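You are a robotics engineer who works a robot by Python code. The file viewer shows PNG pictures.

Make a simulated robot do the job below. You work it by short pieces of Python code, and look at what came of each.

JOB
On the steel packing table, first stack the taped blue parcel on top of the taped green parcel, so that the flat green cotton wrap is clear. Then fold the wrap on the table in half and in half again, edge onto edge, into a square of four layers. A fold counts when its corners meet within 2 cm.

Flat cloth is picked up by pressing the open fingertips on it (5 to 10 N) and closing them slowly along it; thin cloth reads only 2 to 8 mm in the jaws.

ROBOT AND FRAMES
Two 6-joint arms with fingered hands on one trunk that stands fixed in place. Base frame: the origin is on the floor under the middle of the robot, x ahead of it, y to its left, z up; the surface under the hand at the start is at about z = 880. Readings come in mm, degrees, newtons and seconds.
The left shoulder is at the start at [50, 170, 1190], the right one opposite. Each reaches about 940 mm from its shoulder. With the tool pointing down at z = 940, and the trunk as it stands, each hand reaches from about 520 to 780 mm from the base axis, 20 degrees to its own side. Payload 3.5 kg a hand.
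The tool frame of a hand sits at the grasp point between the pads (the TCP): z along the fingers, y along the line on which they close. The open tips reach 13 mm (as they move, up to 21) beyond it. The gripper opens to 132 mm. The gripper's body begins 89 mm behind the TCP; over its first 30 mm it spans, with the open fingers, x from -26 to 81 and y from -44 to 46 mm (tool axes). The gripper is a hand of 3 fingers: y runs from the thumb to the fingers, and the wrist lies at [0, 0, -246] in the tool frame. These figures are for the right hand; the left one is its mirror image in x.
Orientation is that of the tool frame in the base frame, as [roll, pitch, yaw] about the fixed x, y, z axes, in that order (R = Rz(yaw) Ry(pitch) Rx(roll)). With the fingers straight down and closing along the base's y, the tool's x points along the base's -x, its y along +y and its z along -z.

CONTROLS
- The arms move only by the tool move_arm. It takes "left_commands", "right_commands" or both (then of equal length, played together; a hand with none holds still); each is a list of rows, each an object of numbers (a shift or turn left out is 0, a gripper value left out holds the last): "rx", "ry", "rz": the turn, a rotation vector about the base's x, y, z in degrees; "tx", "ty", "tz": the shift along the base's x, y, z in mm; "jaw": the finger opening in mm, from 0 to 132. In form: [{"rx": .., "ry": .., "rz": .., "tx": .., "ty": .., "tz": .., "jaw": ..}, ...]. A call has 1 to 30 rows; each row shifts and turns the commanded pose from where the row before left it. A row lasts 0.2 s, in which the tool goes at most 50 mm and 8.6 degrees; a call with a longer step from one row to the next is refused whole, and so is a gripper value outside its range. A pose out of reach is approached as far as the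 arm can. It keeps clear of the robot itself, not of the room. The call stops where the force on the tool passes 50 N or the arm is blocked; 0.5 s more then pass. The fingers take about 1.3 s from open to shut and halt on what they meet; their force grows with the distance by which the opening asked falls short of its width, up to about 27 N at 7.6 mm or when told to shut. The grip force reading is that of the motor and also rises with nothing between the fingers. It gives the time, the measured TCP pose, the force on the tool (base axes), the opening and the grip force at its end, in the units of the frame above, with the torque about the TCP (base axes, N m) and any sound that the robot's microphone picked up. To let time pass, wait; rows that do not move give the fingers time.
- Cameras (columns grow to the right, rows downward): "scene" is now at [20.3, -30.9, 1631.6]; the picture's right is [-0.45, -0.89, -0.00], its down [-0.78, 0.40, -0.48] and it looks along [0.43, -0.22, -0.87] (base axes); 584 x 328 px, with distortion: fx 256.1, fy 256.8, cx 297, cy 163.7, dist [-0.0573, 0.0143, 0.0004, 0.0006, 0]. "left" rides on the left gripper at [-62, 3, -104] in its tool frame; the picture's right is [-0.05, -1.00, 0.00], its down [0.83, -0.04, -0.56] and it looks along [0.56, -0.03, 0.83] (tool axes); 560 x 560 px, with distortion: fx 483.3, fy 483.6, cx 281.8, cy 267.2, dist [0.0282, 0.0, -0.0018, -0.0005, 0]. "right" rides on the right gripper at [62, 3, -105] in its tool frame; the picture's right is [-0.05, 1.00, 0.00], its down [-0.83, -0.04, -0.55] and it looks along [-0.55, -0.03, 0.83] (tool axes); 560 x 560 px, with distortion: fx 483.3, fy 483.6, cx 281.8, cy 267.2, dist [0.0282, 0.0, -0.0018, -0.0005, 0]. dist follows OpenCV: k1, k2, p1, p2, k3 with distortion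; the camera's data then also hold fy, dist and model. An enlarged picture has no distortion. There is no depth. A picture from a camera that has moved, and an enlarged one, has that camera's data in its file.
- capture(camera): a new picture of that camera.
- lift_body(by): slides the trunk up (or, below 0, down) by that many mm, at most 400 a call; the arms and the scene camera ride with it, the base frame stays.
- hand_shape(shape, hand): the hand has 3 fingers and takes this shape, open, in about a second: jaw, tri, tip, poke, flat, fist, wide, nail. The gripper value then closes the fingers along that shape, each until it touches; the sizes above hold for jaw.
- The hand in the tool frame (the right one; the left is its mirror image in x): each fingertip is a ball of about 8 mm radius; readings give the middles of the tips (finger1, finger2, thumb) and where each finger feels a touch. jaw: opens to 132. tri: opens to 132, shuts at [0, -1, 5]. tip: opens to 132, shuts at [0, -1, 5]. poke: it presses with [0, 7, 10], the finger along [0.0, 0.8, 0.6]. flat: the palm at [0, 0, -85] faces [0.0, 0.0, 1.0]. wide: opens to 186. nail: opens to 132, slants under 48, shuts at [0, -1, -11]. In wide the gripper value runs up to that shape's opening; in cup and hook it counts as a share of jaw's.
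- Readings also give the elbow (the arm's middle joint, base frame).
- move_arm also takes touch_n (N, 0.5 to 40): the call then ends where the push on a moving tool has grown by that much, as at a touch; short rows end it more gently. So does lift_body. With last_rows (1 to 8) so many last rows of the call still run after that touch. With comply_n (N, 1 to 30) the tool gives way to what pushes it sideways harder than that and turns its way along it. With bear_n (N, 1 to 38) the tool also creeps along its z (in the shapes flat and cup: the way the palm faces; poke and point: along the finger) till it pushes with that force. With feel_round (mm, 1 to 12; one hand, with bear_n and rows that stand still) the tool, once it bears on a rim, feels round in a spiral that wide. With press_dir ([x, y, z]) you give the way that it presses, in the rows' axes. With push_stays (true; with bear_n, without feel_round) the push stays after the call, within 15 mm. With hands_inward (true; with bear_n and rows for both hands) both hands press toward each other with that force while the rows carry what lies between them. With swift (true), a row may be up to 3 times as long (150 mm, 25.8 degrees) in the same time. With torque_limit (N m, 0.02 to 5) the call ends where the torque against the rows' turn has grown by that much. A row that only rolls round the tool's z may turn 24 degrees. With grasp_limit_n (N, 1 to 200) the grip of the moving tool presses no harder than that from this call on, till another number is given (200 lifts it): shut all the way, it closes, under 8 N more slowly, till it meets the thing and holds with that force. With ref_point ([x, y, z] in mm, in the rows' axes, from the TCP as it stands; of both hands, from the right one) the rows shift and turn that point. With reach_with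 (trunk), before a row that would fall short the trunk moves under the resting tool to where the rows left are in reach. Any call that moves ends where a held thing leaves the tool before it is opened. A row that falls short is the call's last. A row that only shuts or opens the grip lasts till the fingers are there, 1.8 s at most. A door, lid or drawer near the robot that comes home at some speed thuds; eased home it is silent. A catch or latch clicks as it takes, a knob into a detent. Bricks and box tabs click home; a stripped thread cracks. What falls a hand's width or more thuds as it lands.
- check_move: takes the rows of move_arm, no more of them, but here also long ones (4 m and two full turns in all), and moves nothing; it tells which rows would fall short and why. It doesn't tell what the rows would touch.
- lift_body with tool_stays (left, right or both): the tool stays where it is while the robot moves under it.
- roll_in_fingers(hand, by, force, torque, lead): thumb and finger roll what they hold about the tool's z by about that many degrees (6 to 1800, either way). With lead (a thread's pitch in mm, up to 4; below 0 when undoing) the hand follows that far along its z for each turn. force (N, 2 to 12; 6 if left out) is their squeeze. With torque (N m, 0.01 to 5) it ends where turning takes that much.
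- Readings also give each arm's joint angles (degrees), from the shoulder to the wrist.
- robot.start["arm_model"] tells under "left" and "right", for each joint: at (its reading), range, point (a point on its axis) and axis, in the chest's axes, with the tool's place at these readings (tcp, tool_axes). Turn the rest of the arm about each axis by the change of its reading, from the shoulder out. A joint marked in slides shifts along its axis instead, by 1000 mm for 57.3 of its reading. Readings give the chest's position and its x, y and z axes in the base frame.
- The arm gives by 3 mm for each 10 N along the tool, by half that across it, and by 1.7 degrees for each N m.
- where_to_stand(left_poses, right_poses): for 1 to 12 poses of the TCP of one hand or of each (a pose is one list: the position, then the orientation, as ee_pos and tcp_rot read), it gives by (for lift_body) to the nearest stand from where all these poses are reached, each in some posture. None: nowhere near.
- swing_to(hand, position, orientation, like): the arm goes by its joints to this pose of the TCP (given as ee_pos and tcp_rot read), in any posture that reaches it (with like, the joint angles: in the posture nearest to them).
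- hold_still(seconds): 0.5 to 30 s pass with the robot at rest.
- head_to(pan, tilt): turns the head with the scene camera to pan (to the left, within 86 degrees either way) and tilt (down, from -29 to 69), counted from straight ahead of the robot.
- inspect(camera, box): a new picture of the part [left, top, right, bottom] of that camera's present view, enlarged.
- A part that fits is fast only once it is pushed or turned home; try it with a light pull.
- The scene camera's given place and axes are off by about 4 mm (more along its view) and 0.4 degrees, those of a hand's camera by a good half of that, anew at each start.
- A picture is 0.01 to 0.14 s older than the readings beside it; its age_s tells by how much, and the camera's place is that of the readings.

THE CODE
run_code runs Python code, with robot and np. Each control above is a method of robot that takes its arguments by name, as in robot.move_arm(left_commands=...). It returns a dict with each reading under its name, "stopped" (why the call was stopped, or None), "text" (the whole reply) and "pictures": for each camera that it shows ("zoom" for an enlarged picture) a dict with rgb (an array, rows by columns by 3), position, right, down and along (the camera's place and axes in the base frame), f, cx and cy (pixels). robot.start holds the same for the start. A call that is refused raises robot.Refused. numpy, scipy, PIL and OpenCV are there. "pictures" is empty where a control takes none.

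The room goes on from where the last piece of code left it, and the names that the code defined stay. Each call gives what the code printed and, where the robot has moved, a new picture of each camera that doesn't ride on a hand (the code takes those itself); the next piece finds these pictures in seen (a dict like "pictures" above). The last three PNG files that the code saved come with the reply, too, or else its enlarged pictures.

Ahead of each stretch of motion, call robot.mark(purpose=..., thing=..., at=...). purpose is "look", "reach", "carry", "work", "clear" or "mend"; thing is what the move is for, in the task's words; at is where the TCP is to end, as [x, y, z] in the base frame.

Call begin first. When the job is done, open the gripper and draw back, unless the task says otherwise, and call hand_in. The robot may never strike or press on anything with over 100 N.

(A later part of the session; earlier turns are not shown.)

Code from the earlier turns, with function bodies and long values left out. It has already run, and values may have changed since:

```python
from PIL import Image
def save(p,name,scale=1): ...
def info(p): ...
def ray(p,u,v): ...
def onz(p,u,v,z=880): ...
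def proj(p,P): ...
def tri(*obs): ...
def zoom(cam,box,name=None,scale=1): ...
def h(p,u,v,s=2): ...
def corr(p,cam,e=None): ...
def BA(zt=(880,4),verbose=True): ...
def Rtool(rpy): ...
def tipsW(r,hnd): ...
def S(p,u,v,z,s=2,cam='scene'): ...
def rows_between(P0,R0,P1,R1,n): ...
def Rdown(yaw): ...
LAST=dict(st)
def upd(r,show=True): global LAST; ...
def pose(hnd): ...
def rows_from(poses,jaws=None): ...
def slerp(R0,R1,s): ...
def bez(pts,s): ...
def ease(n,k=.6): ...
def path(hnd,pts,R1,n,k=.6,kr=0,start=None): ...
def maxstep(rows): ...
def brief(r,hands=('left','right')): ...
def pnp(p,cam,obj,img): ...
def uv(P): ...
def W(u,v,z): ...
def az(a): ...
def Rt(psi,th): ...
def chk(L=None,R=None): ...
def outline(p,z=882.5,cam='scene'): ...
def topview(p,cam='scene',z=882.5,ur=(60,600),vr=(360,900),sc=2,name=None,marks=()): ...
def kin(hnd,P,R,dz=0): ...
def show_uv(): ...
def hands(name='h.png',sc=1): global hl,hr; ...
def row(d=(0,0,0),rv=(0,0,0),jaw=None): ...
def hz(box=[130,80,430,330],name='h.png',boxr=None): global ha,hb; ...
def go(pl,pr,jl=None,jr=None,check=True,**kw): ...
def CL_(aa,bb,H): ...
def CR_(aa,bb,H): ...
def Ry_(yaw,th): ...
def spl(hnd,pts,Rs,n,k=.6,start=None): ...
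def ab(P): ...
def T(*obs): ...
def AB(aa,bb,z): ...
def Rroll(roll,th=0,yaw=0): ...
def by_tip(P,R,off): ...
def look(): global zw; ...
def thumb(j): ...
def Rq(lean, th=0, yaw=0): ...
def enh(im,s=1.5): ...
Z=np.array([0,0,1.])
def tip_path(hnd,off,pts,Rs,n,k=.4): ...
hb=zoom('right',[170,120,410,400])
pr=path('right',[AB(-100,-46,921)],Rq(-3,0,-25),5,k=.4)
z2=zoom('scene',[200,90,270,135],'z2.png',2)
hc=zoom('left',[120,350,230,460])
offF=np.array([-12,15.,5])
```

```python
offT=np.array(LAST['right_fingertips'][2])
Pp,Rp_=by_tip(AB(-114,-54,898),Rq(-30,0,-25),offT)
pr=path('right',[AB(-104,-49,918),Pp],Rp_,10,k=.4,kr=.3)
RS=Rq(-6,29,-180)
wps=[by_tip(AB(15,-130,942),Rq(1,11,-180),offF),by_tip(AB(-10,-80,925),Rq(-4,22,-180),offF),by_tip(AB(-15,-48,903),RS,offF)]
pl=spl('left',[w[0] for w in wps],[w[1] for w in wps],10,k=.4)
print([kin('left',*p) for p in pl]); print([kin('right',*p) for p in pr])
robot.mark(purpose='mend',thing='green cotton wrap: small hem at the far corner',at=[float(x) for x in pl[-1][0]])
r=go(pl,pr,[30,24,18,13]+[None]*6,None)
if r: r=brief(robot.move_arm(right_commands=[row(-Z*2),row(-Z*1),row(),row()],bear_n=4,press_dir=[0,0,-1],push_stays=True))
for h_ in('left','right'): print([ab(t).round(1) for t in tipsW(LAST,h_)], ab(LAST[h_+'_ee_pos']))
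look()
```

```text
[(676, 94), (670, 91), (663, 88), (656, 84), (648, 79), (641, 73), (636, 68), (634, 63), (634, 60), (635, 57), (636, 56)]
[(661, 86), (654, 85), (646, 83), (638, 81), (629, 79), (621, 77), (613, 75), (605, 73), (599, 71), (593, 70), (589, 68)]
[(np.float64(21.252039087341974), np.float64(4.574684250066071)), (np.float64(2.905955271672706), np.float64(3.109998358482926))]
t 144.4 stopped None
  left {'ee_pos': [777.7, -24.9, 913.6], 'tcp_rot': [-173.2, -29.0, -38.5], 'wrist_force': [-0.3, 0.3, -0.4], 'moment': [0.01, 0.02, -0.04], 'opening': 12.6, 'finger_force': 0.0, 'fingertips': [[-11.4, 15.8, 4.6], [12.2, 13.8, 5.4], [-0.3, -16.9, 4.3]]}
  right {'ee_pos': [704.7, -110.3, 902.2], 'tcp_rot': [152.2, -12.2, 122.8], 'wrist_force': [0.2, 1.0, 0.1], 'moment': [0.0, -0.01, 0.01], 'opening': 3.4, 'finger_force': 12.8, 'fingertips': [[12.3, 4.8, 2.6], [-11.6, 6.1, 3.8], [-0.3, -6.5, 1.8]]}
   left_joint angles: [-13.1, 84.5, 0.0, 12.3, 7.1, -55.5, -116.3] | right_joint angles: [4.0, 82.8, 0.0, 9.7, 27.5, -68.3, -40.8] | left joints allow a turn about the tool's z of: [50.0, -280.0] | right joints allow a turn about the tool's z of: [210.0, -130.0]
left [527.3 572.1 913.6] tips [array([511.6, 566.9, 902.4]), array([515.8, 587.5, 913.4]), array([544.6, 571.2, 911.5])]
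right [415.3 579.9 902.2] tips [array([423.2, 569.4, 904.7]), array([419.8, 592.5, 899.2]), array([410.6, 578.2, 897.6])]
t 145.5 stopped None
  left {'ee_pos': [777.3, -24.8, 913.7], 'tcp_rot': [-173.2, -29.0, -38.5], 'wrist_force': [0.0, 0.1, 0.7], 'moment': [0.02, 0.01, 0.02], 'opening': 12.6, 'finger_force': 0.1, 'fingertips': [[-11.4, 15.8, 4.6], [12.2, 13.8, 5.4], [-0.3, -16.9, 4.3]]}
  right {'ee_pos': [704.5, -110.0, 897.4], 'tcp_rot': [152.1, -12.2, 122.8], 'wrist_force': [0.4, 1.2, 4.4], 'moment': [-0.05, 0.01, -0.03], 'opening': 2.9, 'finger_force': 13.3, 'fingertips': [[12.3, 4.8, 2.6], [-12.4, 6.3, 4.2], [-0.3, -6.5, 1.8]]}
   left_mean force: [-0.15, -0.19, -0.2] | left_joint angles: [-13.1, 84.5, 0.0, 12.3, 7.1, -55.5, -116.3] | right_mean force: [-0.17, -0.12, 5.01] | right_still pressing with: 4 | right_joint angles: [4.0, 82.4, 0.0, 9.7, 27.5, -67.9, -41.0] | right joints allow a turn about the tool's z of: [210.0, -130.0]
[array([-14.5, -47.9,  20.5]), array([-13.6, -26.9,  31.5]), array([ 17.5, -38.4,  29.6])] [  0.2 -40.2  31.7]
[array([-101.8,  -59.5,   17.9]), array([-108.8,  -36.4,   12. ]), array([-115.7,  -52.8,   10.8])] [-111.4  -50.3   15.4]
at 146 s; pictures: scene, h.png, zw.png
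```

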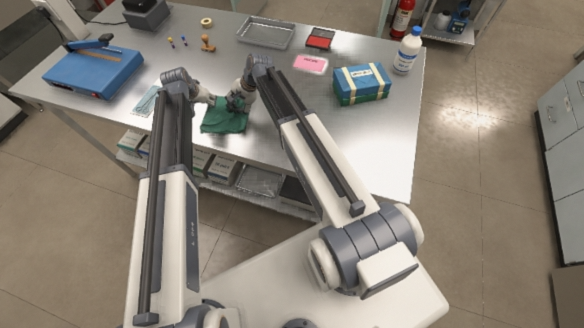

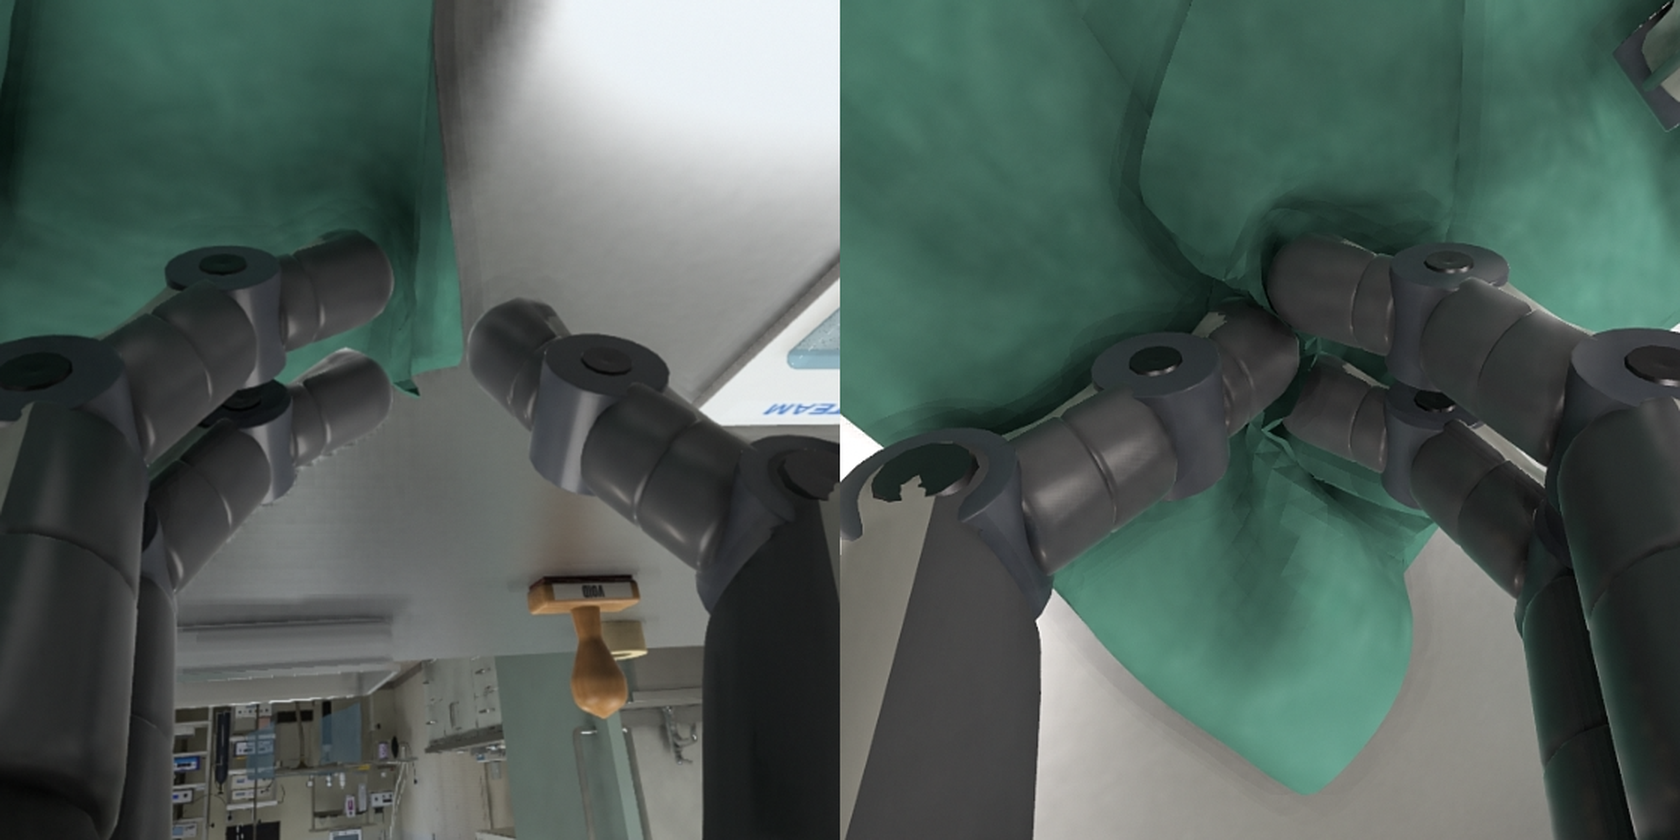

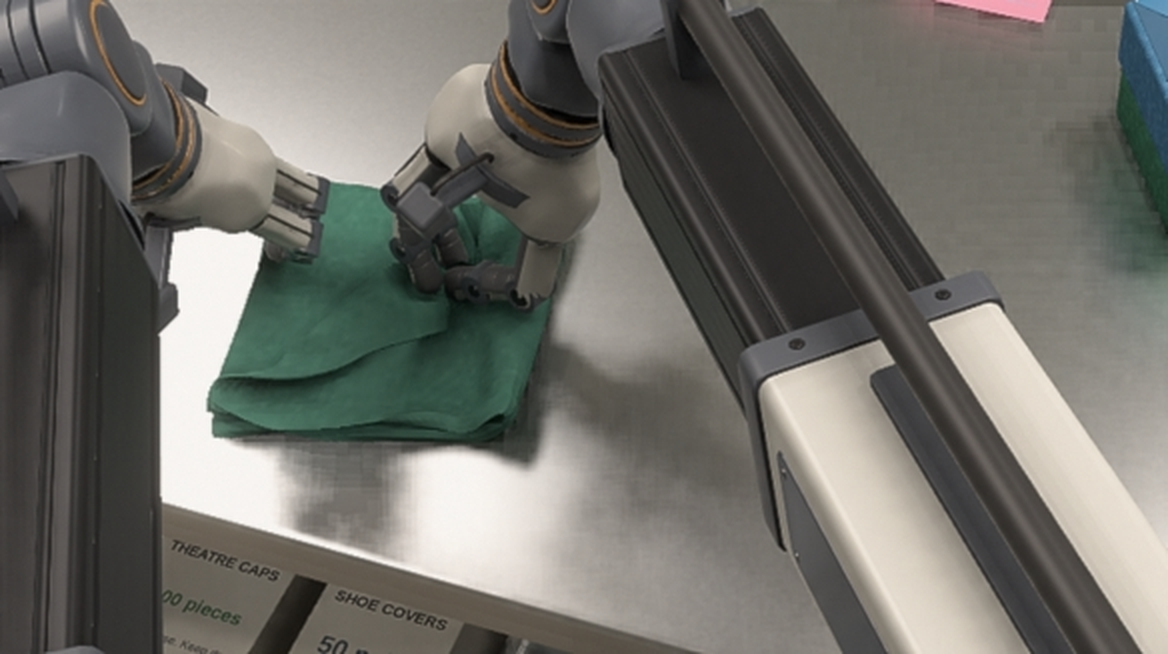

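```python
offF=np.array(LAST['left_fingertips'][0])
pl=tip_path('left',offF,[AB(-11,-36,896.5),AB(-5,-18,895.5),AB(4,-2,895),AB(22,9,895)],[Rq(-7,30,-180),Rq(-8,31,-180),Rq(-9,31,-180),Rq(-10,32,-180)],12)
print([kin('left',*p) for p in pl])
robot.mark(purpose='work',thing='green cotton wrap: stroke the far corner flat',at=[float(x) for x in pl[-1][0]])
r=go(pl,None)
for h_ in('left','right'): print([ab(t).round(1) for t in tipsW(LAST,h_)], ab(LAST[h_+'_ee_pos']))
look()
hc=zoom('left',[80,80,320,320]); Image.fromarray(enh(hc['rgb'])).save('hc.png')
```

```text
[(636, 55), (638, 55), (640, 54), (643, 54), (647, 53), (653, 53), (659, 52), (666, 52), (672, 52), (678, 52), (682, 51), (685, 51), (688, 51)]
[(np.float64(7.848172868590174), np.float64(0.5922654963294129))]
t 148.2 stopped None
  left {'ee_pos': [843.8, -29.6, 907.9], 'tcp_rot': [-168.5, -31.4, -41.1], 'wrist_force': [0.3, -0.4, -0.1], 'moment': [-0.01, -0.04, -0.03], 'opening': 12.6, 'finger_force': 0.0, 'fingertips': [[-11.4, 15.8, 4.6], [12.2, 13.8, 5.4], [-0.3, -16.9, 4.3]]}
  right {'ee_pos': [704.6, -110.0, 897.4], 'tcp_rot': [152.2, -12.2, 122.8], 'wrist_force': [-0.4, 0.2, 4.3], 'moment': [0.0, 0.0, 0.01], 'opening': 2.9, 'finger_force': 12.6, 'fingertips': [[12.3, 4.8, 2.6], [-12.4, 6.3, 4.2], [-0.3, -6.5, 1.8]]}
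   left_joint angles: [-13.1, 83.8, 0.0, 15.3, 4.7, -50.8, -116.7] | right_still pressing with: 4 | right_joint angles: [4.0, 82.4, 0.0, 9.7, 27.5, -67.9, -41.0] | left joints allow a turn about the tool's z of: [50.0, -290.0]
left [570.3 622.6 907.9] tips [array([555.4, 617.7, 895.4]), array([558.8, 637.9, 907.4]), array([587.7, 621.7, 907. ])]
right [415.4 579.7 897.4] tips [array([423.4, 569.1, 899.9]), array([420.1, 593. , 894. ]), array([410.8, 577.9, 892.8])]
[array([20.9,  9.7, 13.4]), array([20.9, 30.1, 25.4]), array([52.1, 18.8, 25. ])] [34.8 16.9 25.9]
[array([-101.8,  -59.4,   17.9]), array([-108.8,  -36.3,   12. ]), array([-115.6,  -52.7,   10.8])] [-111.3  -50.2   15.4]
at 148 s; pictures: scene, h.png, zw.png, hc.png
```

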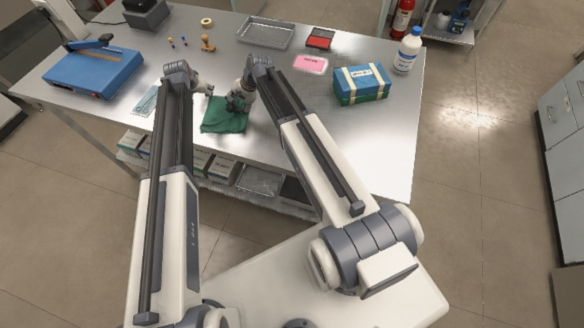

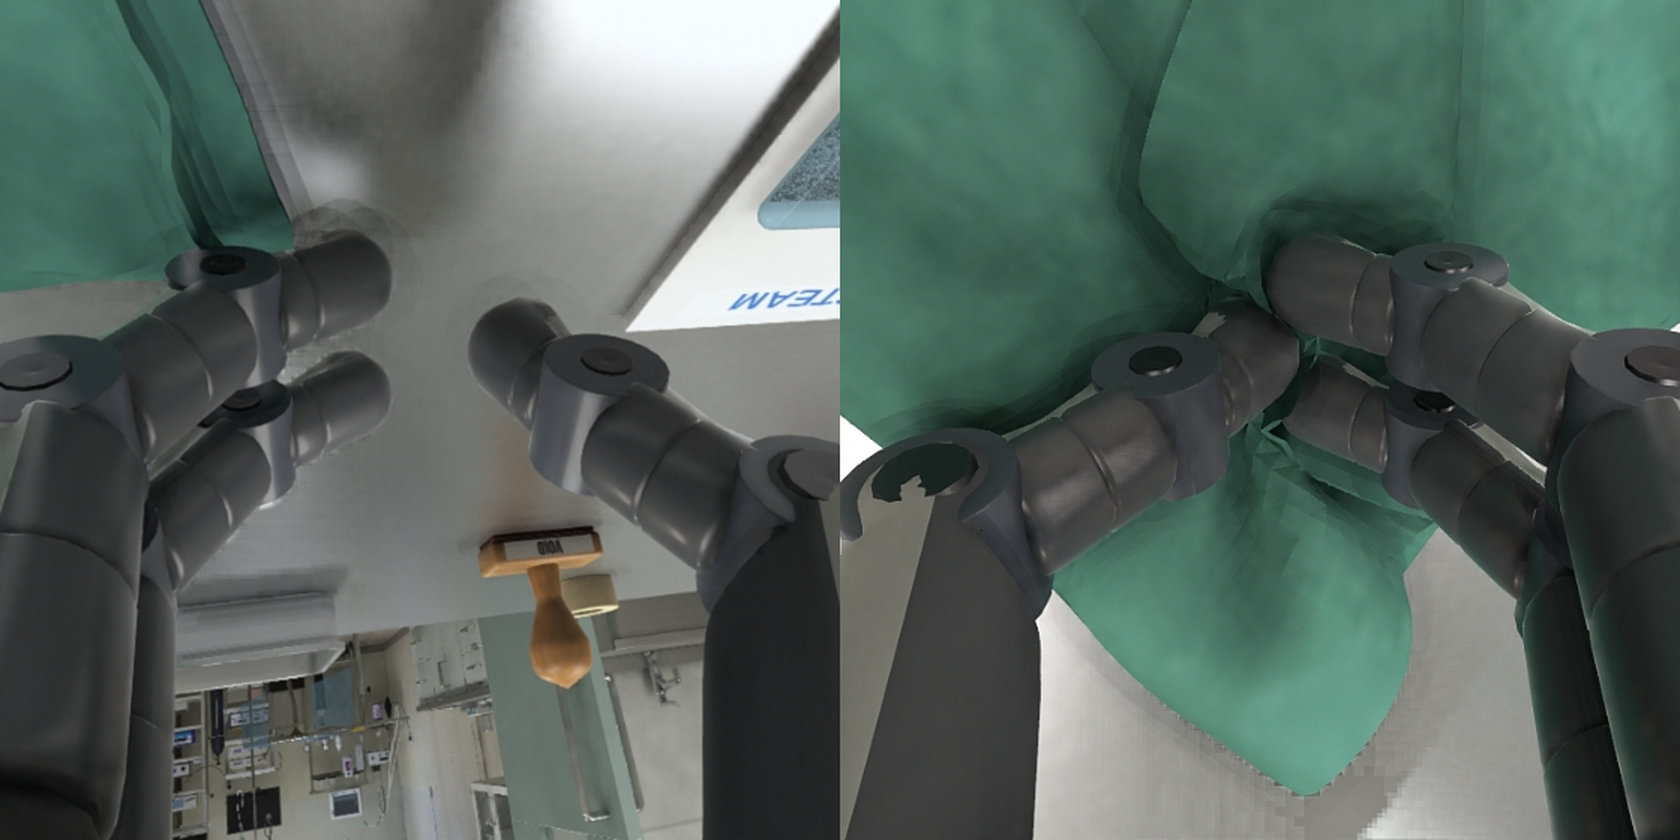

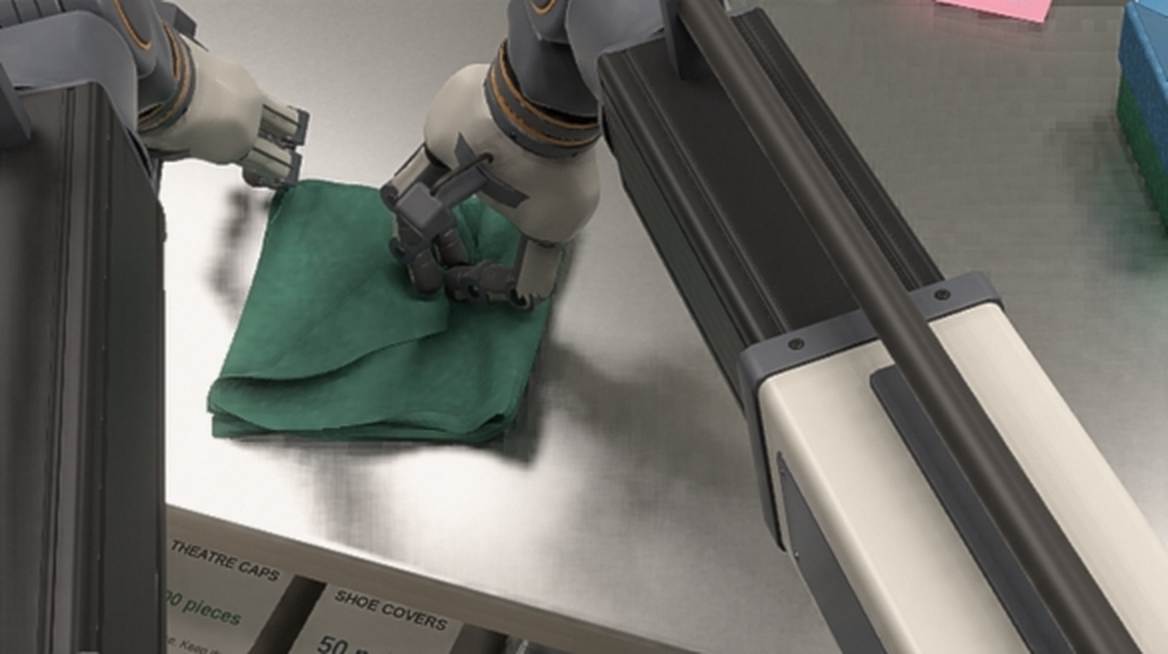

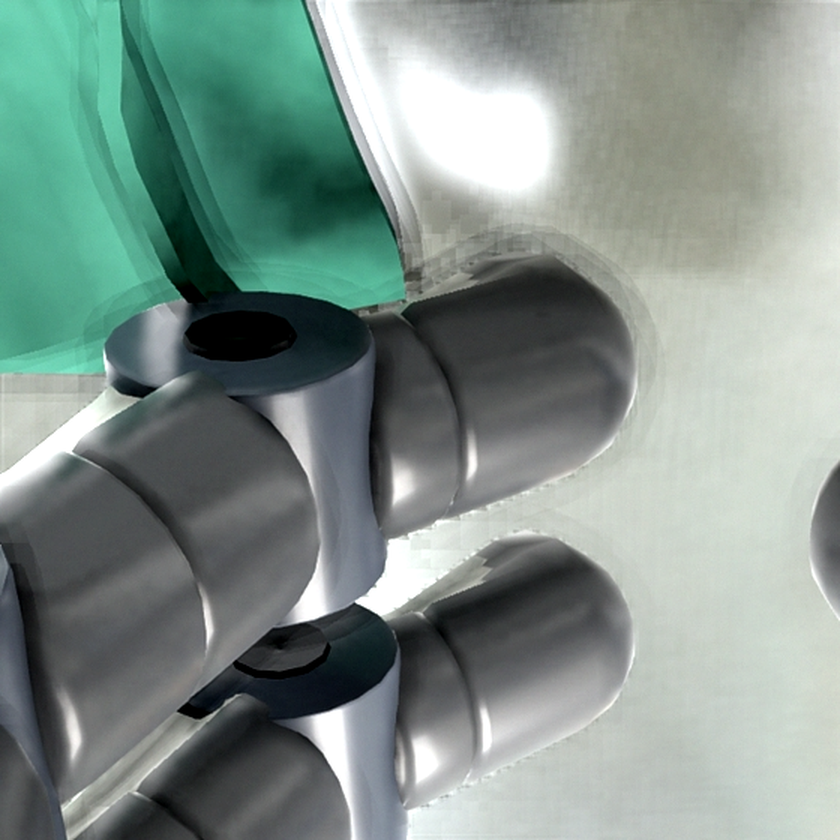

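```python
for (x,y,z) in [(125,5,890),(160,90,892),(165,160,892),(205,246,888),(185,130,885),(225,240,885),(293,247,884),(5,291,884)]:
    print('L',(x,y),ab(S(hl,x,y,z,1.5,'left')).round(1))
RS=Rq(-7,30,-180)
pl=tip_path('left',offF,[AB(16,0,908),AB(-6,-18,910),AB(-19,-31,898)],[Rq(-9,31,-180),Rq(-8,30,-180),RS],7)
robot.mark(purpose='mend',thing='green cotton wrap: small hem at the far corner',at=[float(x) for x in pl[-1][0]])
r=go(pl,None)
for h_ in('left',): print([ab(t).round(1) for t in tipsW(LAST,h_)], ab(LAST[h_+'_ee_pos']))
look()
hc=zoom('left',[200,80,380,260]); Image.fromarray(enh(hc['rgb'])).save('hc.png')
```

```text
L (125, 5) [  2.3 -35.3   8. ]
L (160, 90) [  3.3 -26.   10. ]
L (165, 160) [  0.8 -15.   10. ]
L (205, 246) [0.7 8.7 6. ]
L (185, 130) [  2.9 -12.9   3. ]
L (225, 240) [ 3.4 11.5  3. ]
L (293, 247) [14.2 16.3  2. ]
L (5, 291) [-36.3  22.    2. ]
[(np.float64(15.351037043692028), np.float64(0.7546144572091315))]
t 150.2 stopped None
  left {'ee_pos': [789.5, -38.7, 911.1], 'tcp_rot': [-171.5, -29.9, -39.9], 'wrist_force': [0.0, -0.3, 0.1], 'moment': [-0.01, 0.0, -0.03], 'opening': 12.6, 'finger_force': 0.0, 'fingertips': [[-11.4, 15.8, 4.6], [12.2, 13.8, 5.4], [-0.3, -16.9, 4.3]]}
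  right {'ee_pos': [704.5, -110.0, 897.4], 'tcp_rot': [152.2, -12.2, 122.8], 'wrist_force': [-0.1, 0.6, 4.7], 'moment': [-0.02, 0.03, -0.01], 'opening': 2.9, 'finger_force': 13.2, 'fingertips': [[12.3, 4.8, 2.6], [-12.4, 6.3, 4.2], [-0.3, -6.5, 1.8]]}
   left_joint angles: [-14.3, 84.1, 0.0, 12.9, 5.7, -53.6, -115.4] | right_still pressing with: 4 | right_joint angles: [4.0, 82.4, 0.0, 9.7, 27.5, -67.9, -41.0] | left joints allow a turn about the tool's z of: [50.0, -280.0]
left [525.8 590.2 911.1] tips [array([510.3, 585. , 899.4]), array([514.1, 605.5, 910.8]), array([543.1, 589.5, 909.4])]
right [415.3 579.6 897.4] tips [array([423.3, 569. , 899.9]), array([420.1, 592.9, 894. ]), array([410.7, 577.8, 892.8])]
[array([-18.4, -29.8,  17.4]), array([-18. ,  -9. ,  28.8]), array([ 13.2, -20.2,  27.4])] [ -4.  -22.2  29.1]
at 150 s; pictures: scene, h.png, zw.png, hc.png
```

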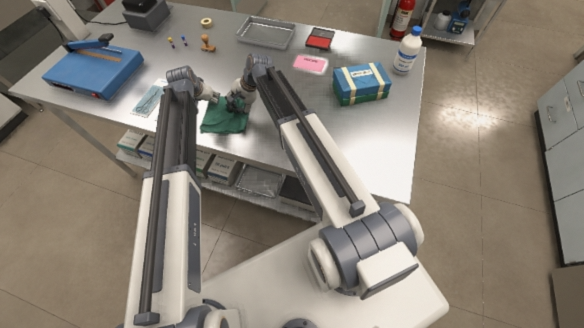

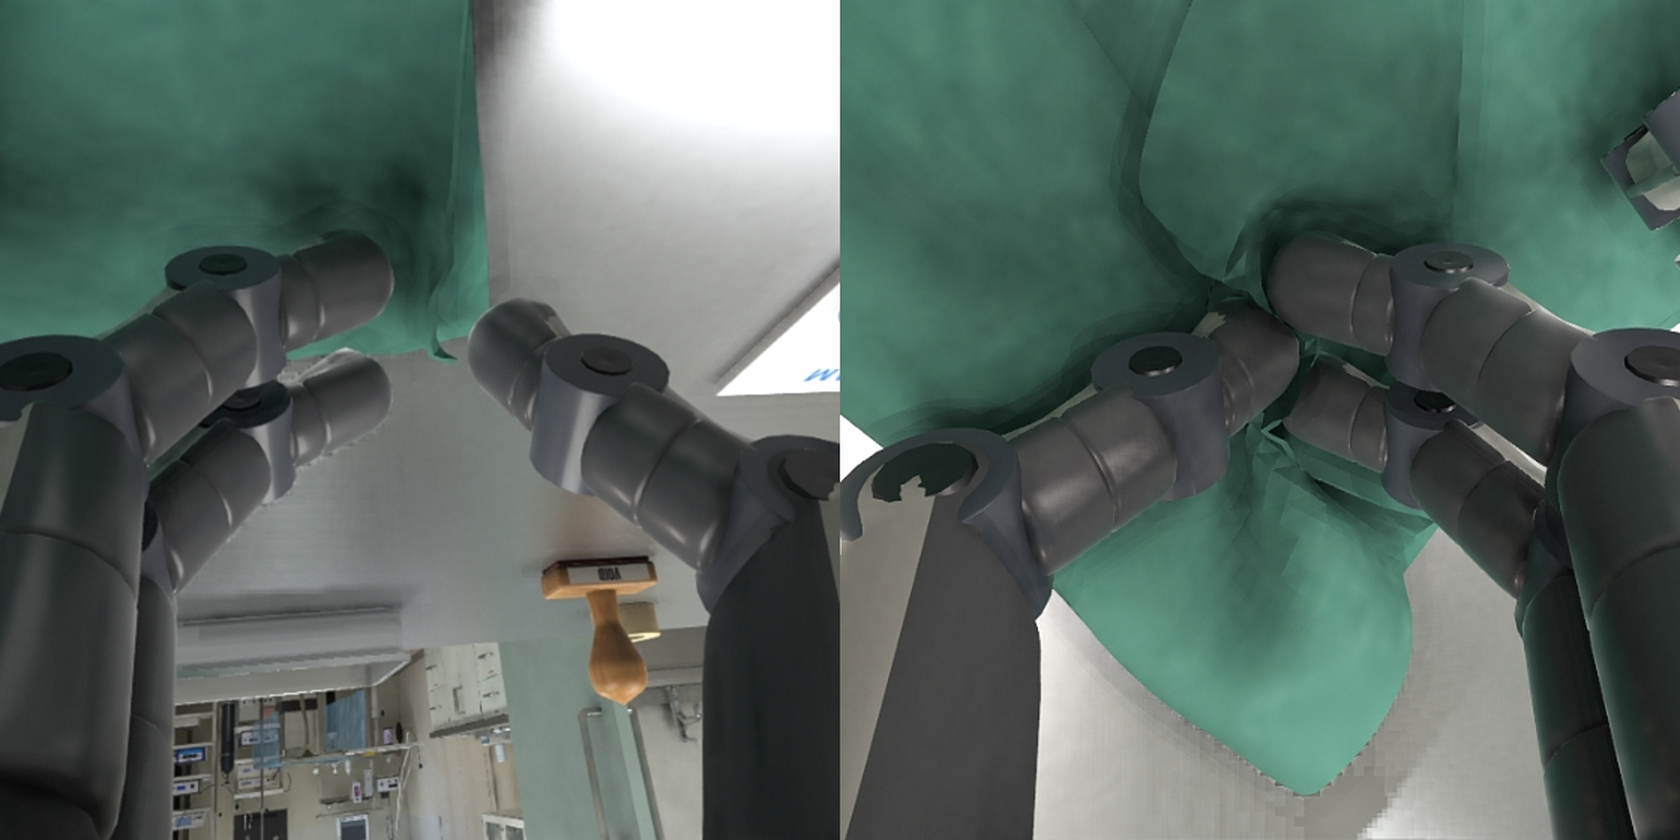

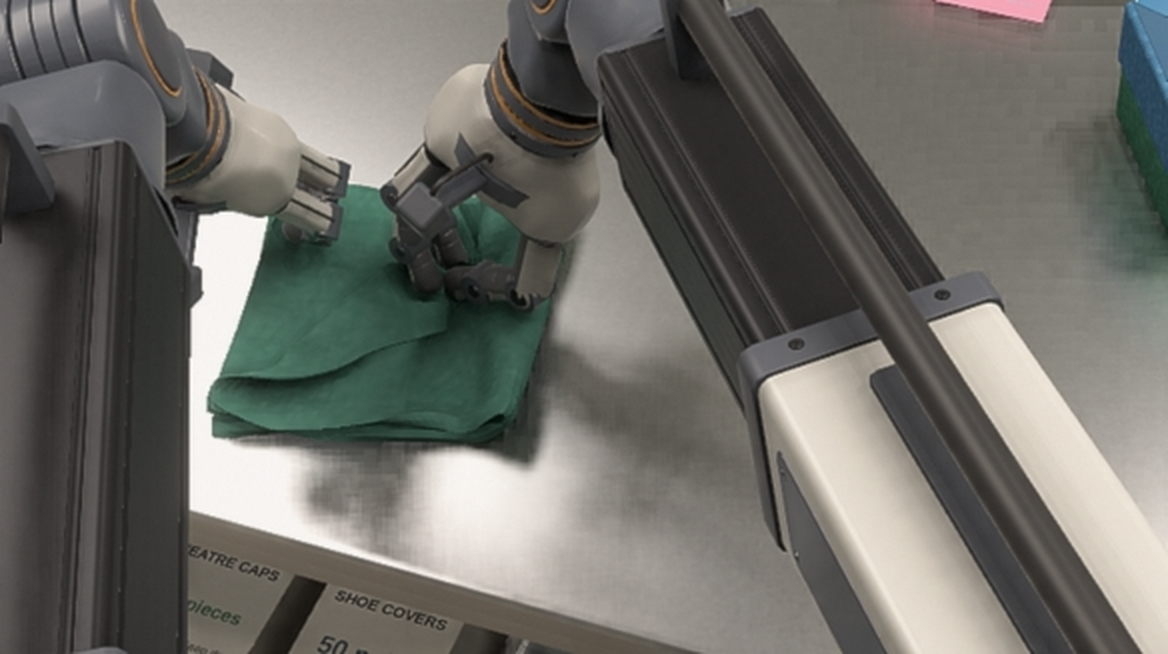

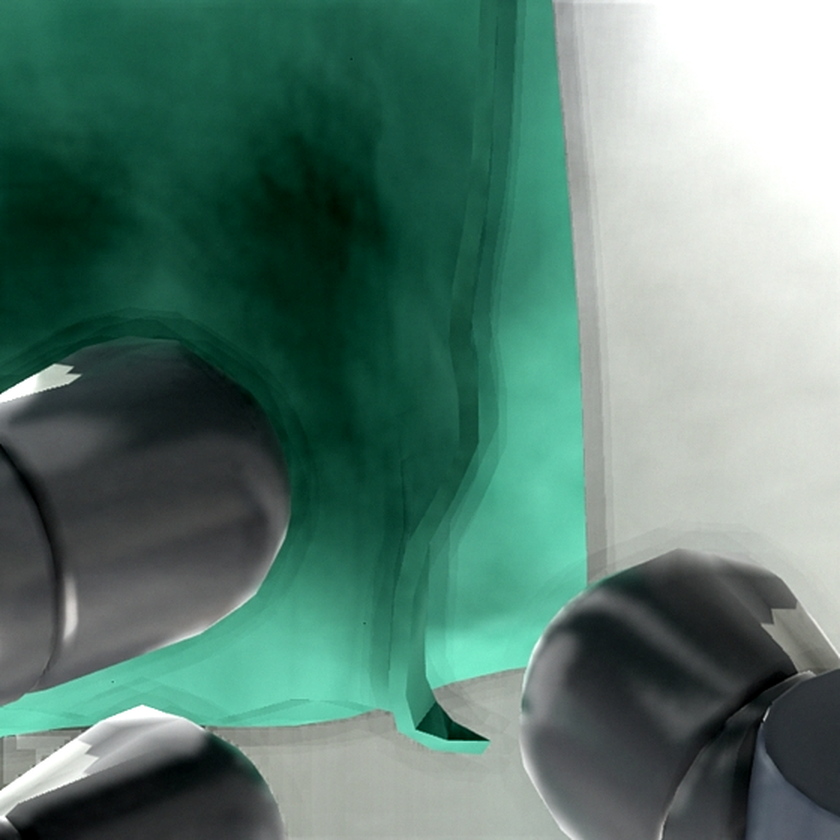

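```python
def camL(P,rot): return np.array(P)+Rtool(rot)@np.array([-62,3,-104.])
def cross(rays):
    A=np.zeros((3,3)); b_=np.zeros(3)
    for o,d in rays:
        d=d/np.linalg.norm(d); M=np.eye(3)-np.outer(d,d); A+=M; b_+=M@o
    X=np.linalg.solve(A,b_); return ab(X).round(1),[round(np.linalg.norm(np.cross(X-o,d/np.linalg.norm(d))),1) for o,d in rays]
o1=camL([709.4,88.3,956.2],[175,.3,-35.6]); 
o2=corr(hc,'left')['position']
for (p1_,px) in [(AB(0.6,13.4,890),(490,745)),(AB(-5.4,8.8,888),(405,720)),(AB(-1.8,-25.9,892),(470,440))]:
    q=S(hc,*px,890,1.5,'left')
    print(cross([(o1,p1_-o1),(o2,q-o2)]))
for (x,y) in [(490,745),(405,720),(410,590),(470,440),(460,330),(500,50)]:
    print((x,y),[ab(S(hc,x,y,z,1.5,'left')).round(1) for z in (888,892,896)])
```

```text
(array([ 3.6,  1.6, 16.4]), [np.float64(0.1), np.float64(0.1)])
(array([-2. , -3.8, 16.2]), [np.float64(0.7), np.float64(0.7)])
(array([  0. , -31.8,  15.7]), [np.float64(0.5), np.float64(0.5)])
(490, 745) [array([ 6.4, 20.3,  6. ]), array([ 5.3, 13. , 10. ]), array([ 4.3,  5.7, 14. ])]
(405, 720) [array([-0.3, 15.6,  6. ]), array([-1. ,  8.5, 10. ]), array([-1.8,  1.5, 14. ])]
(410, 590) [array([-0.7, -1.8,  6. ]), array([-1.5, -8. , 10. ]), array([ -2.2, -14.2,  14. ])]
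(470, 440) [array([  2.1, -17.9,   6. ]), array([  1.3, -23.3,  10. ]), array([  0.4, -28.7,  14. ])]
(460, 330) [array([  0.8, -28.1,   6. ]), array([  0., -33.,  10.]), array([ -0.8, -37.9,  14. ])]
(500, 50) [array([  1.3, -48.6,   6. ]), array([  0.5, -52.5,  10. ]), array([ -0.3, -56.4,  14. ])]
at 150 s; pictures: none, as the robot has not moved
```

```python
pl=tip_path('left',offF,[AB(-17,-12,895.5),AB(-6,1,894.5),AB(8,7,894),AB(28,14,894)],[Rq(-7,30,-180),Rq(-8,31,-180),Rq(-9,31,-180),Rq(-10,33,-180)],11)
print([kin('left',*p) for p in pl])
robot.mark(purpose='work',thing='green cotton wrap: stroke the far corner flat',at=[float(x) for x in pl[-1][0]])
r=go(pl,None)
for h_ in('left',): print([ab(t).round(1) for t in tipsW(LAST,h_)], ab(LAST[h_+'_ee_pos']))
look()
hc=zoom('left',[30,30,250,250]); Image.fromarray(enh(hc['rgb'])).save('hc.png')
```

```text
[(646, 53), (652, 54), (658, 54), (664, 54), (670, 53), (674, 52), (678, 52), (683, 52), (686, 52), (689, 51), (690, 50), (692, 49)]
[(np.float64(7.334823546275417), np.float64(0.8010271742248516))]
t 152.8 stopped None
  left {'ee_pos': [850.9, -27.0, 905.8], 'tcp_rot': [-168.7, -32.6, -41.3], 'wrist_force': [0.2, -0.9, -0.1], 'moment': [0.03, -0.01, -0.03], 'opening': 12.6, 'finger_force': 0.1, 'fingertips': [[-11.4, 15.8, 4.6], [12.2, 13.8, 5.4], [-0.3, -16.9, 4.3]]}
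  right {'ee_pos': [704.5, -110.0, 897.4], 'tcp_rot': [152.2, -12.2, 122.8], 'wrist_force': [-1.0, -0.9, 3.3], 'moment': [-0.06, -0.01, 0.01], 'opening': 2.9, 'finger_force': 13.2, 'fingertips': [[12.3, 4.8, 2.6], [-12.4, 6.3, 4.2], [-0.3, -6.5, 1.8]]}
   left_joint angles: [-12.4, 83.5, 0.0, 15.5, 6.3, -49.6, -118.2] | right_still pressing with: 4 | right_joint angles: [4.0, 82.4, 0.0, 9.7, 27.5, -67.9, -41.0] | left joints allow a turn about the tool's z of: [50.0, -290.0]
left [577.1 625.8 905.8] tips [array([562.3, 621.1, 893.2]), array([565.5, 641.1, 905.6]), array([594.5, 625.1, 904.9])]
right [415.3 579.6 897.4] tips [array([423.3, 569. , 899.9]), array([420.1, 592.9, 894. ]), array([410.7, 577.8, 892.8])]
[array([27.1, 14.1, 11.2]), array([27.1, 34.4, 23.6]), array([58.3, 23.2, 22.9])] [41.  21.1 23.8]
at 153 s; pictures: scene, h.png, zw.png, hc.png
```

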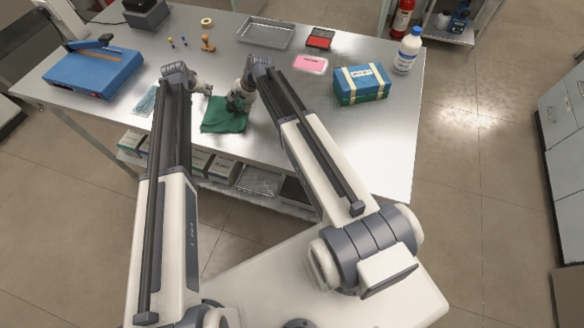

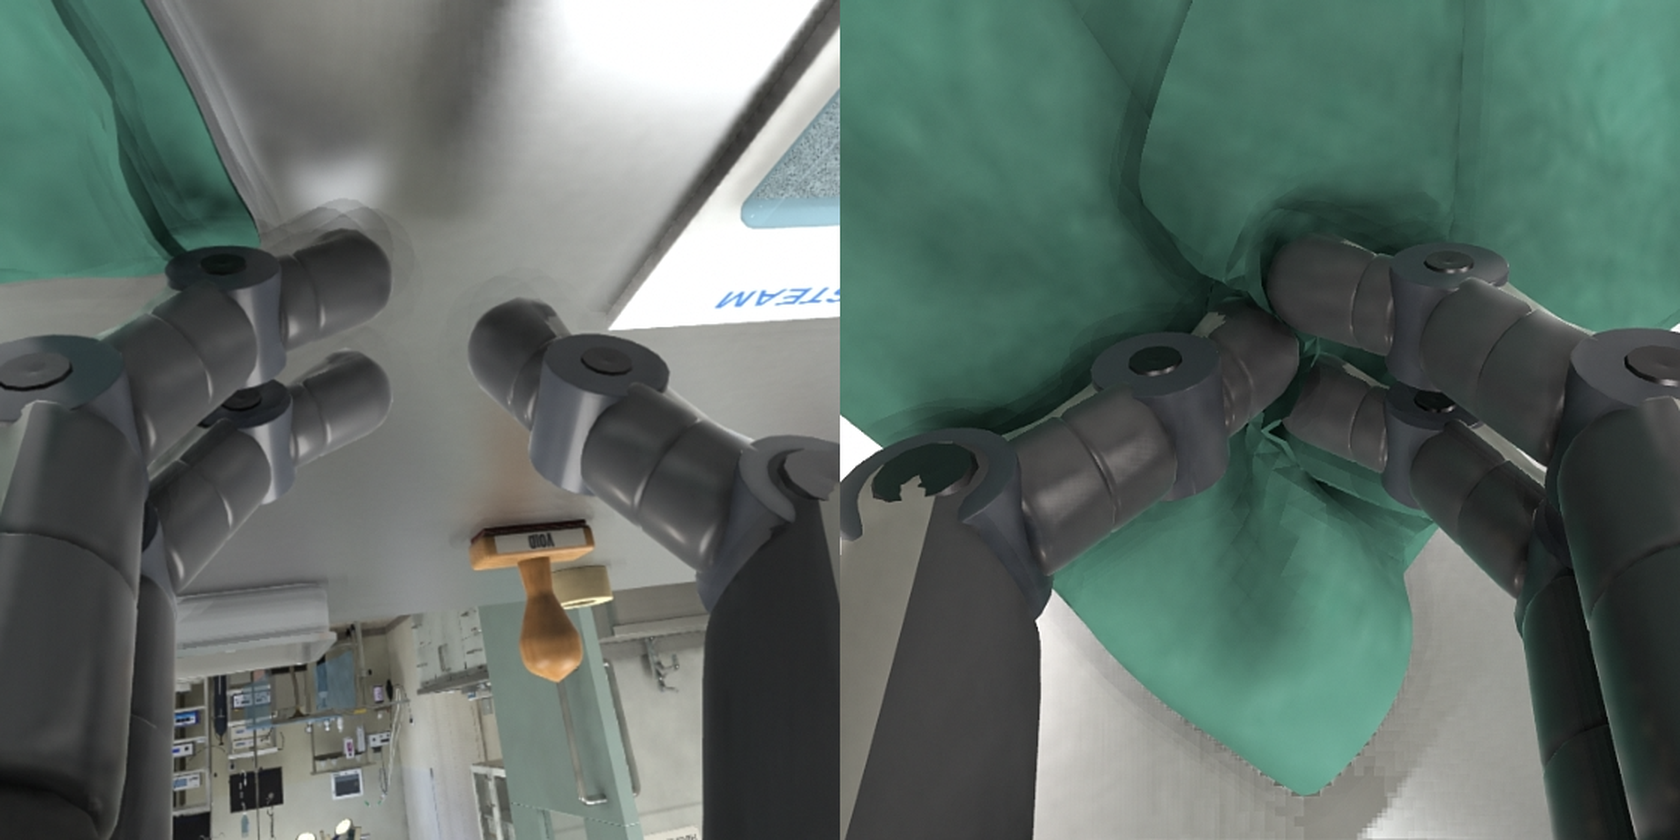

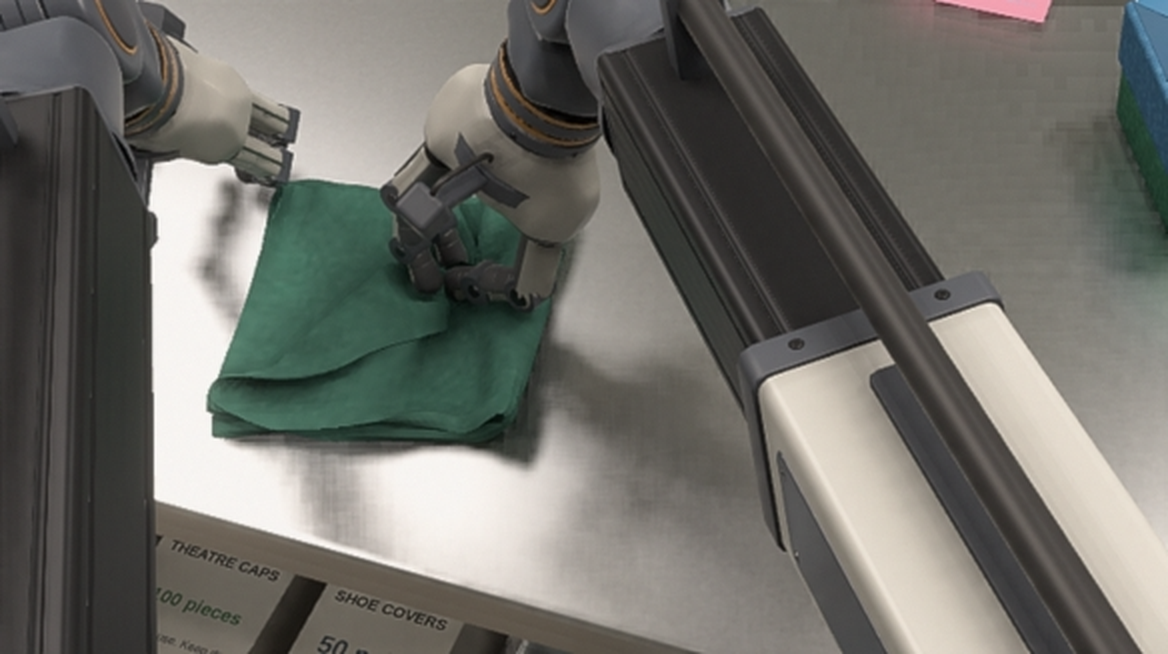

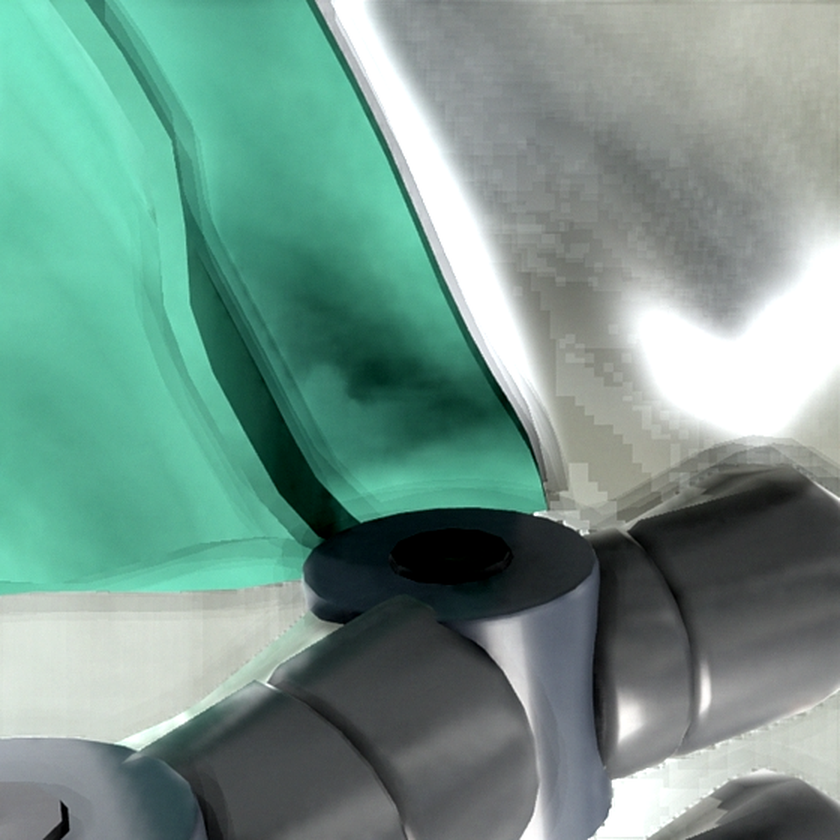

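```python
RP=Rq(-3,28,-180)
pl=tip_path('left',offF,[AB(26,-30,925),AB(5,-120,935),AB(-65,-160,930),AB(-125,-150,918),AB(-143,-126,901)],[Rq(-8,32,-180),Rq(-6,30,-180),Rq(-4,28,-180),RP,RP],16,k=.4)
pr0=path('right',[AB(-108,-49,908)],Rq(0,0,-40),8,k=.3,kr=.3)
pr=[pr0[0]]*3+pr0+[pr0[-1]]*5
print(len(pl),len(pr)); print([kin('left',*p) for p in pl])
robot.mark(purpose='mend',thing='green cotton wrap: hold the lower layer down',at=[float(x) for x in pl[-1][0]])
r=go(pl,pr)
if r: r=brief(robot.move_arm(left_commands=[row(-Z*3),row(-Z*2),row(),row(),row()],bear_n=8,press_dir=[0,0,-1],push_stays=True))
for h_ in('left','right'): print([ab(t).round(1) for t in tipsW(LAST,h_)], ab(LAST[h_+'_ee_pos']))
look()
```

```text
17 17
[(692, 49), (687, 50), (679, 52), (668, 53), (650, 54), (624, 56), (593, 57), (564, 58), (540, 59), (522, 59), (512, 59), (509, 58), (510, 57), (514, 57), (520, 56), (525, 56), (531, 55)]
[(np.float64(35.062191505958886), np.float64(1.181383620252854)), (np.float64(1.5968610018131648), np.float64(4.797429017987282))]
t 156.5 stopped None
  left {'ee_pos': [639.2, -82.9, 910.9], 'tcp_rot': [-176.6, -27.7, -37.2], 'wrist_force': [-0.5, -0.5, -0.6], 'moment': [0.0, -0.02, 0.01], 'opening': 12.6, 'finger_force': 0.0, 'fingertips': [[-11.4, 15.8, 4.6], [12.2, 13.8, 5.4], [-0.3, -16.9, 4.3]]}
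  right {'ee_pos': [707.4, -106.5, 906.7], 'tcp_rot': [-179.9, 0.2, 104.5], 'wrist_force': [0.0, -0.7, 0.2], 'moment': [0.0, -0.03, 0.03], 'opening': 2.8, 'finger_force': 13.6, 'fingertips': [[12.3, 4.8, 2.6], [-11.9, 5.9, 3.9], [-0.3, -6.5, 1.8]]}
   left_joint angles: [-21.8, 83.4, 0.0, 6.3, 4.6, -55.7, -106.1] | right_joint angles: [-5.6, 86.9, 0.0, 13.8, -0.4, -86.9, -8.9] | left joints allow a turn about the tool's z of: [60.0, -270.0] | right joints allow a turn about the tool's z of: [180.0, -160.0]
left [388.9 514.  910.9] tips [array([372.6, 508.5, 900.7]), array([377.3, 529.3, 911.1]), array([406. , 513.1, 907.8])]
right [419.9 579.2 906.7] tips [array([430.3, 571.1, 904. ]), array([418.8, 592.4, 902.8]), array([414.1, 576.1, 904.9])]
t 158.0 stopped None
  left {'ee_pos': [639.2, -84.1, 901.9], 'tcp_rot': [-176.8, -27.9, -37.1], 'wrist_force': [0.3, -1.1, 6.9], 'moment': [-0.04, 0.08, 0.01], 'opening': 13.3, 'finger_force': 0.3, 'fingertips': [[-11.8, 13.5, 4.9], [12.2, 13.8, 5.4], [-0.3, -16.9, 4.3]]}
  right {'ee_pos': [707.0, -106.4, 906.9], 'tcp_rot': [-179.9, 0.2, 104.5], 'wrist_force': [-0.1, 0.6, -0.2], 'moment': [0.01, -0.01, 0.01], 'opening': 2.8, 'finger_force': 12.8, 'fingertips': [[12.3, 4.8, 2.6], [-11.9, 5.9, 3.9], [-0.3, -6.5, 1.8]]}
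   left_mean force: [-0.35, -1.5, 7.36] | left_still pressing with: 8 | left_joint angles: [-21.8, 82.3, 0.0, 6.3, 4.8, -54.6, -106.3] | right_mean force: [-0.24, -0.04, -0.1] | right_joint angles: [-5.6, 86.8, 0.0, 13.8, -0.4, -86.9, -8.9] | left joints allow a turn about the tool's z of: [60.0, -270.0]
[array([-140.9, -126.8,    9.4]), array([-141.9, -105.3,   20.2]), array([-110.9, -116.7,   16.8])] [-128.  -118.6   19.9]
[array([-95.4, -56.7,  22.2]), array([-110.2,  -37.5,   21. ]), array([-112.1,  -54.3,   23.1])] [-107.   -50.4   24.9]
at 158 s; pictures: scene, h.png, zw.png
```

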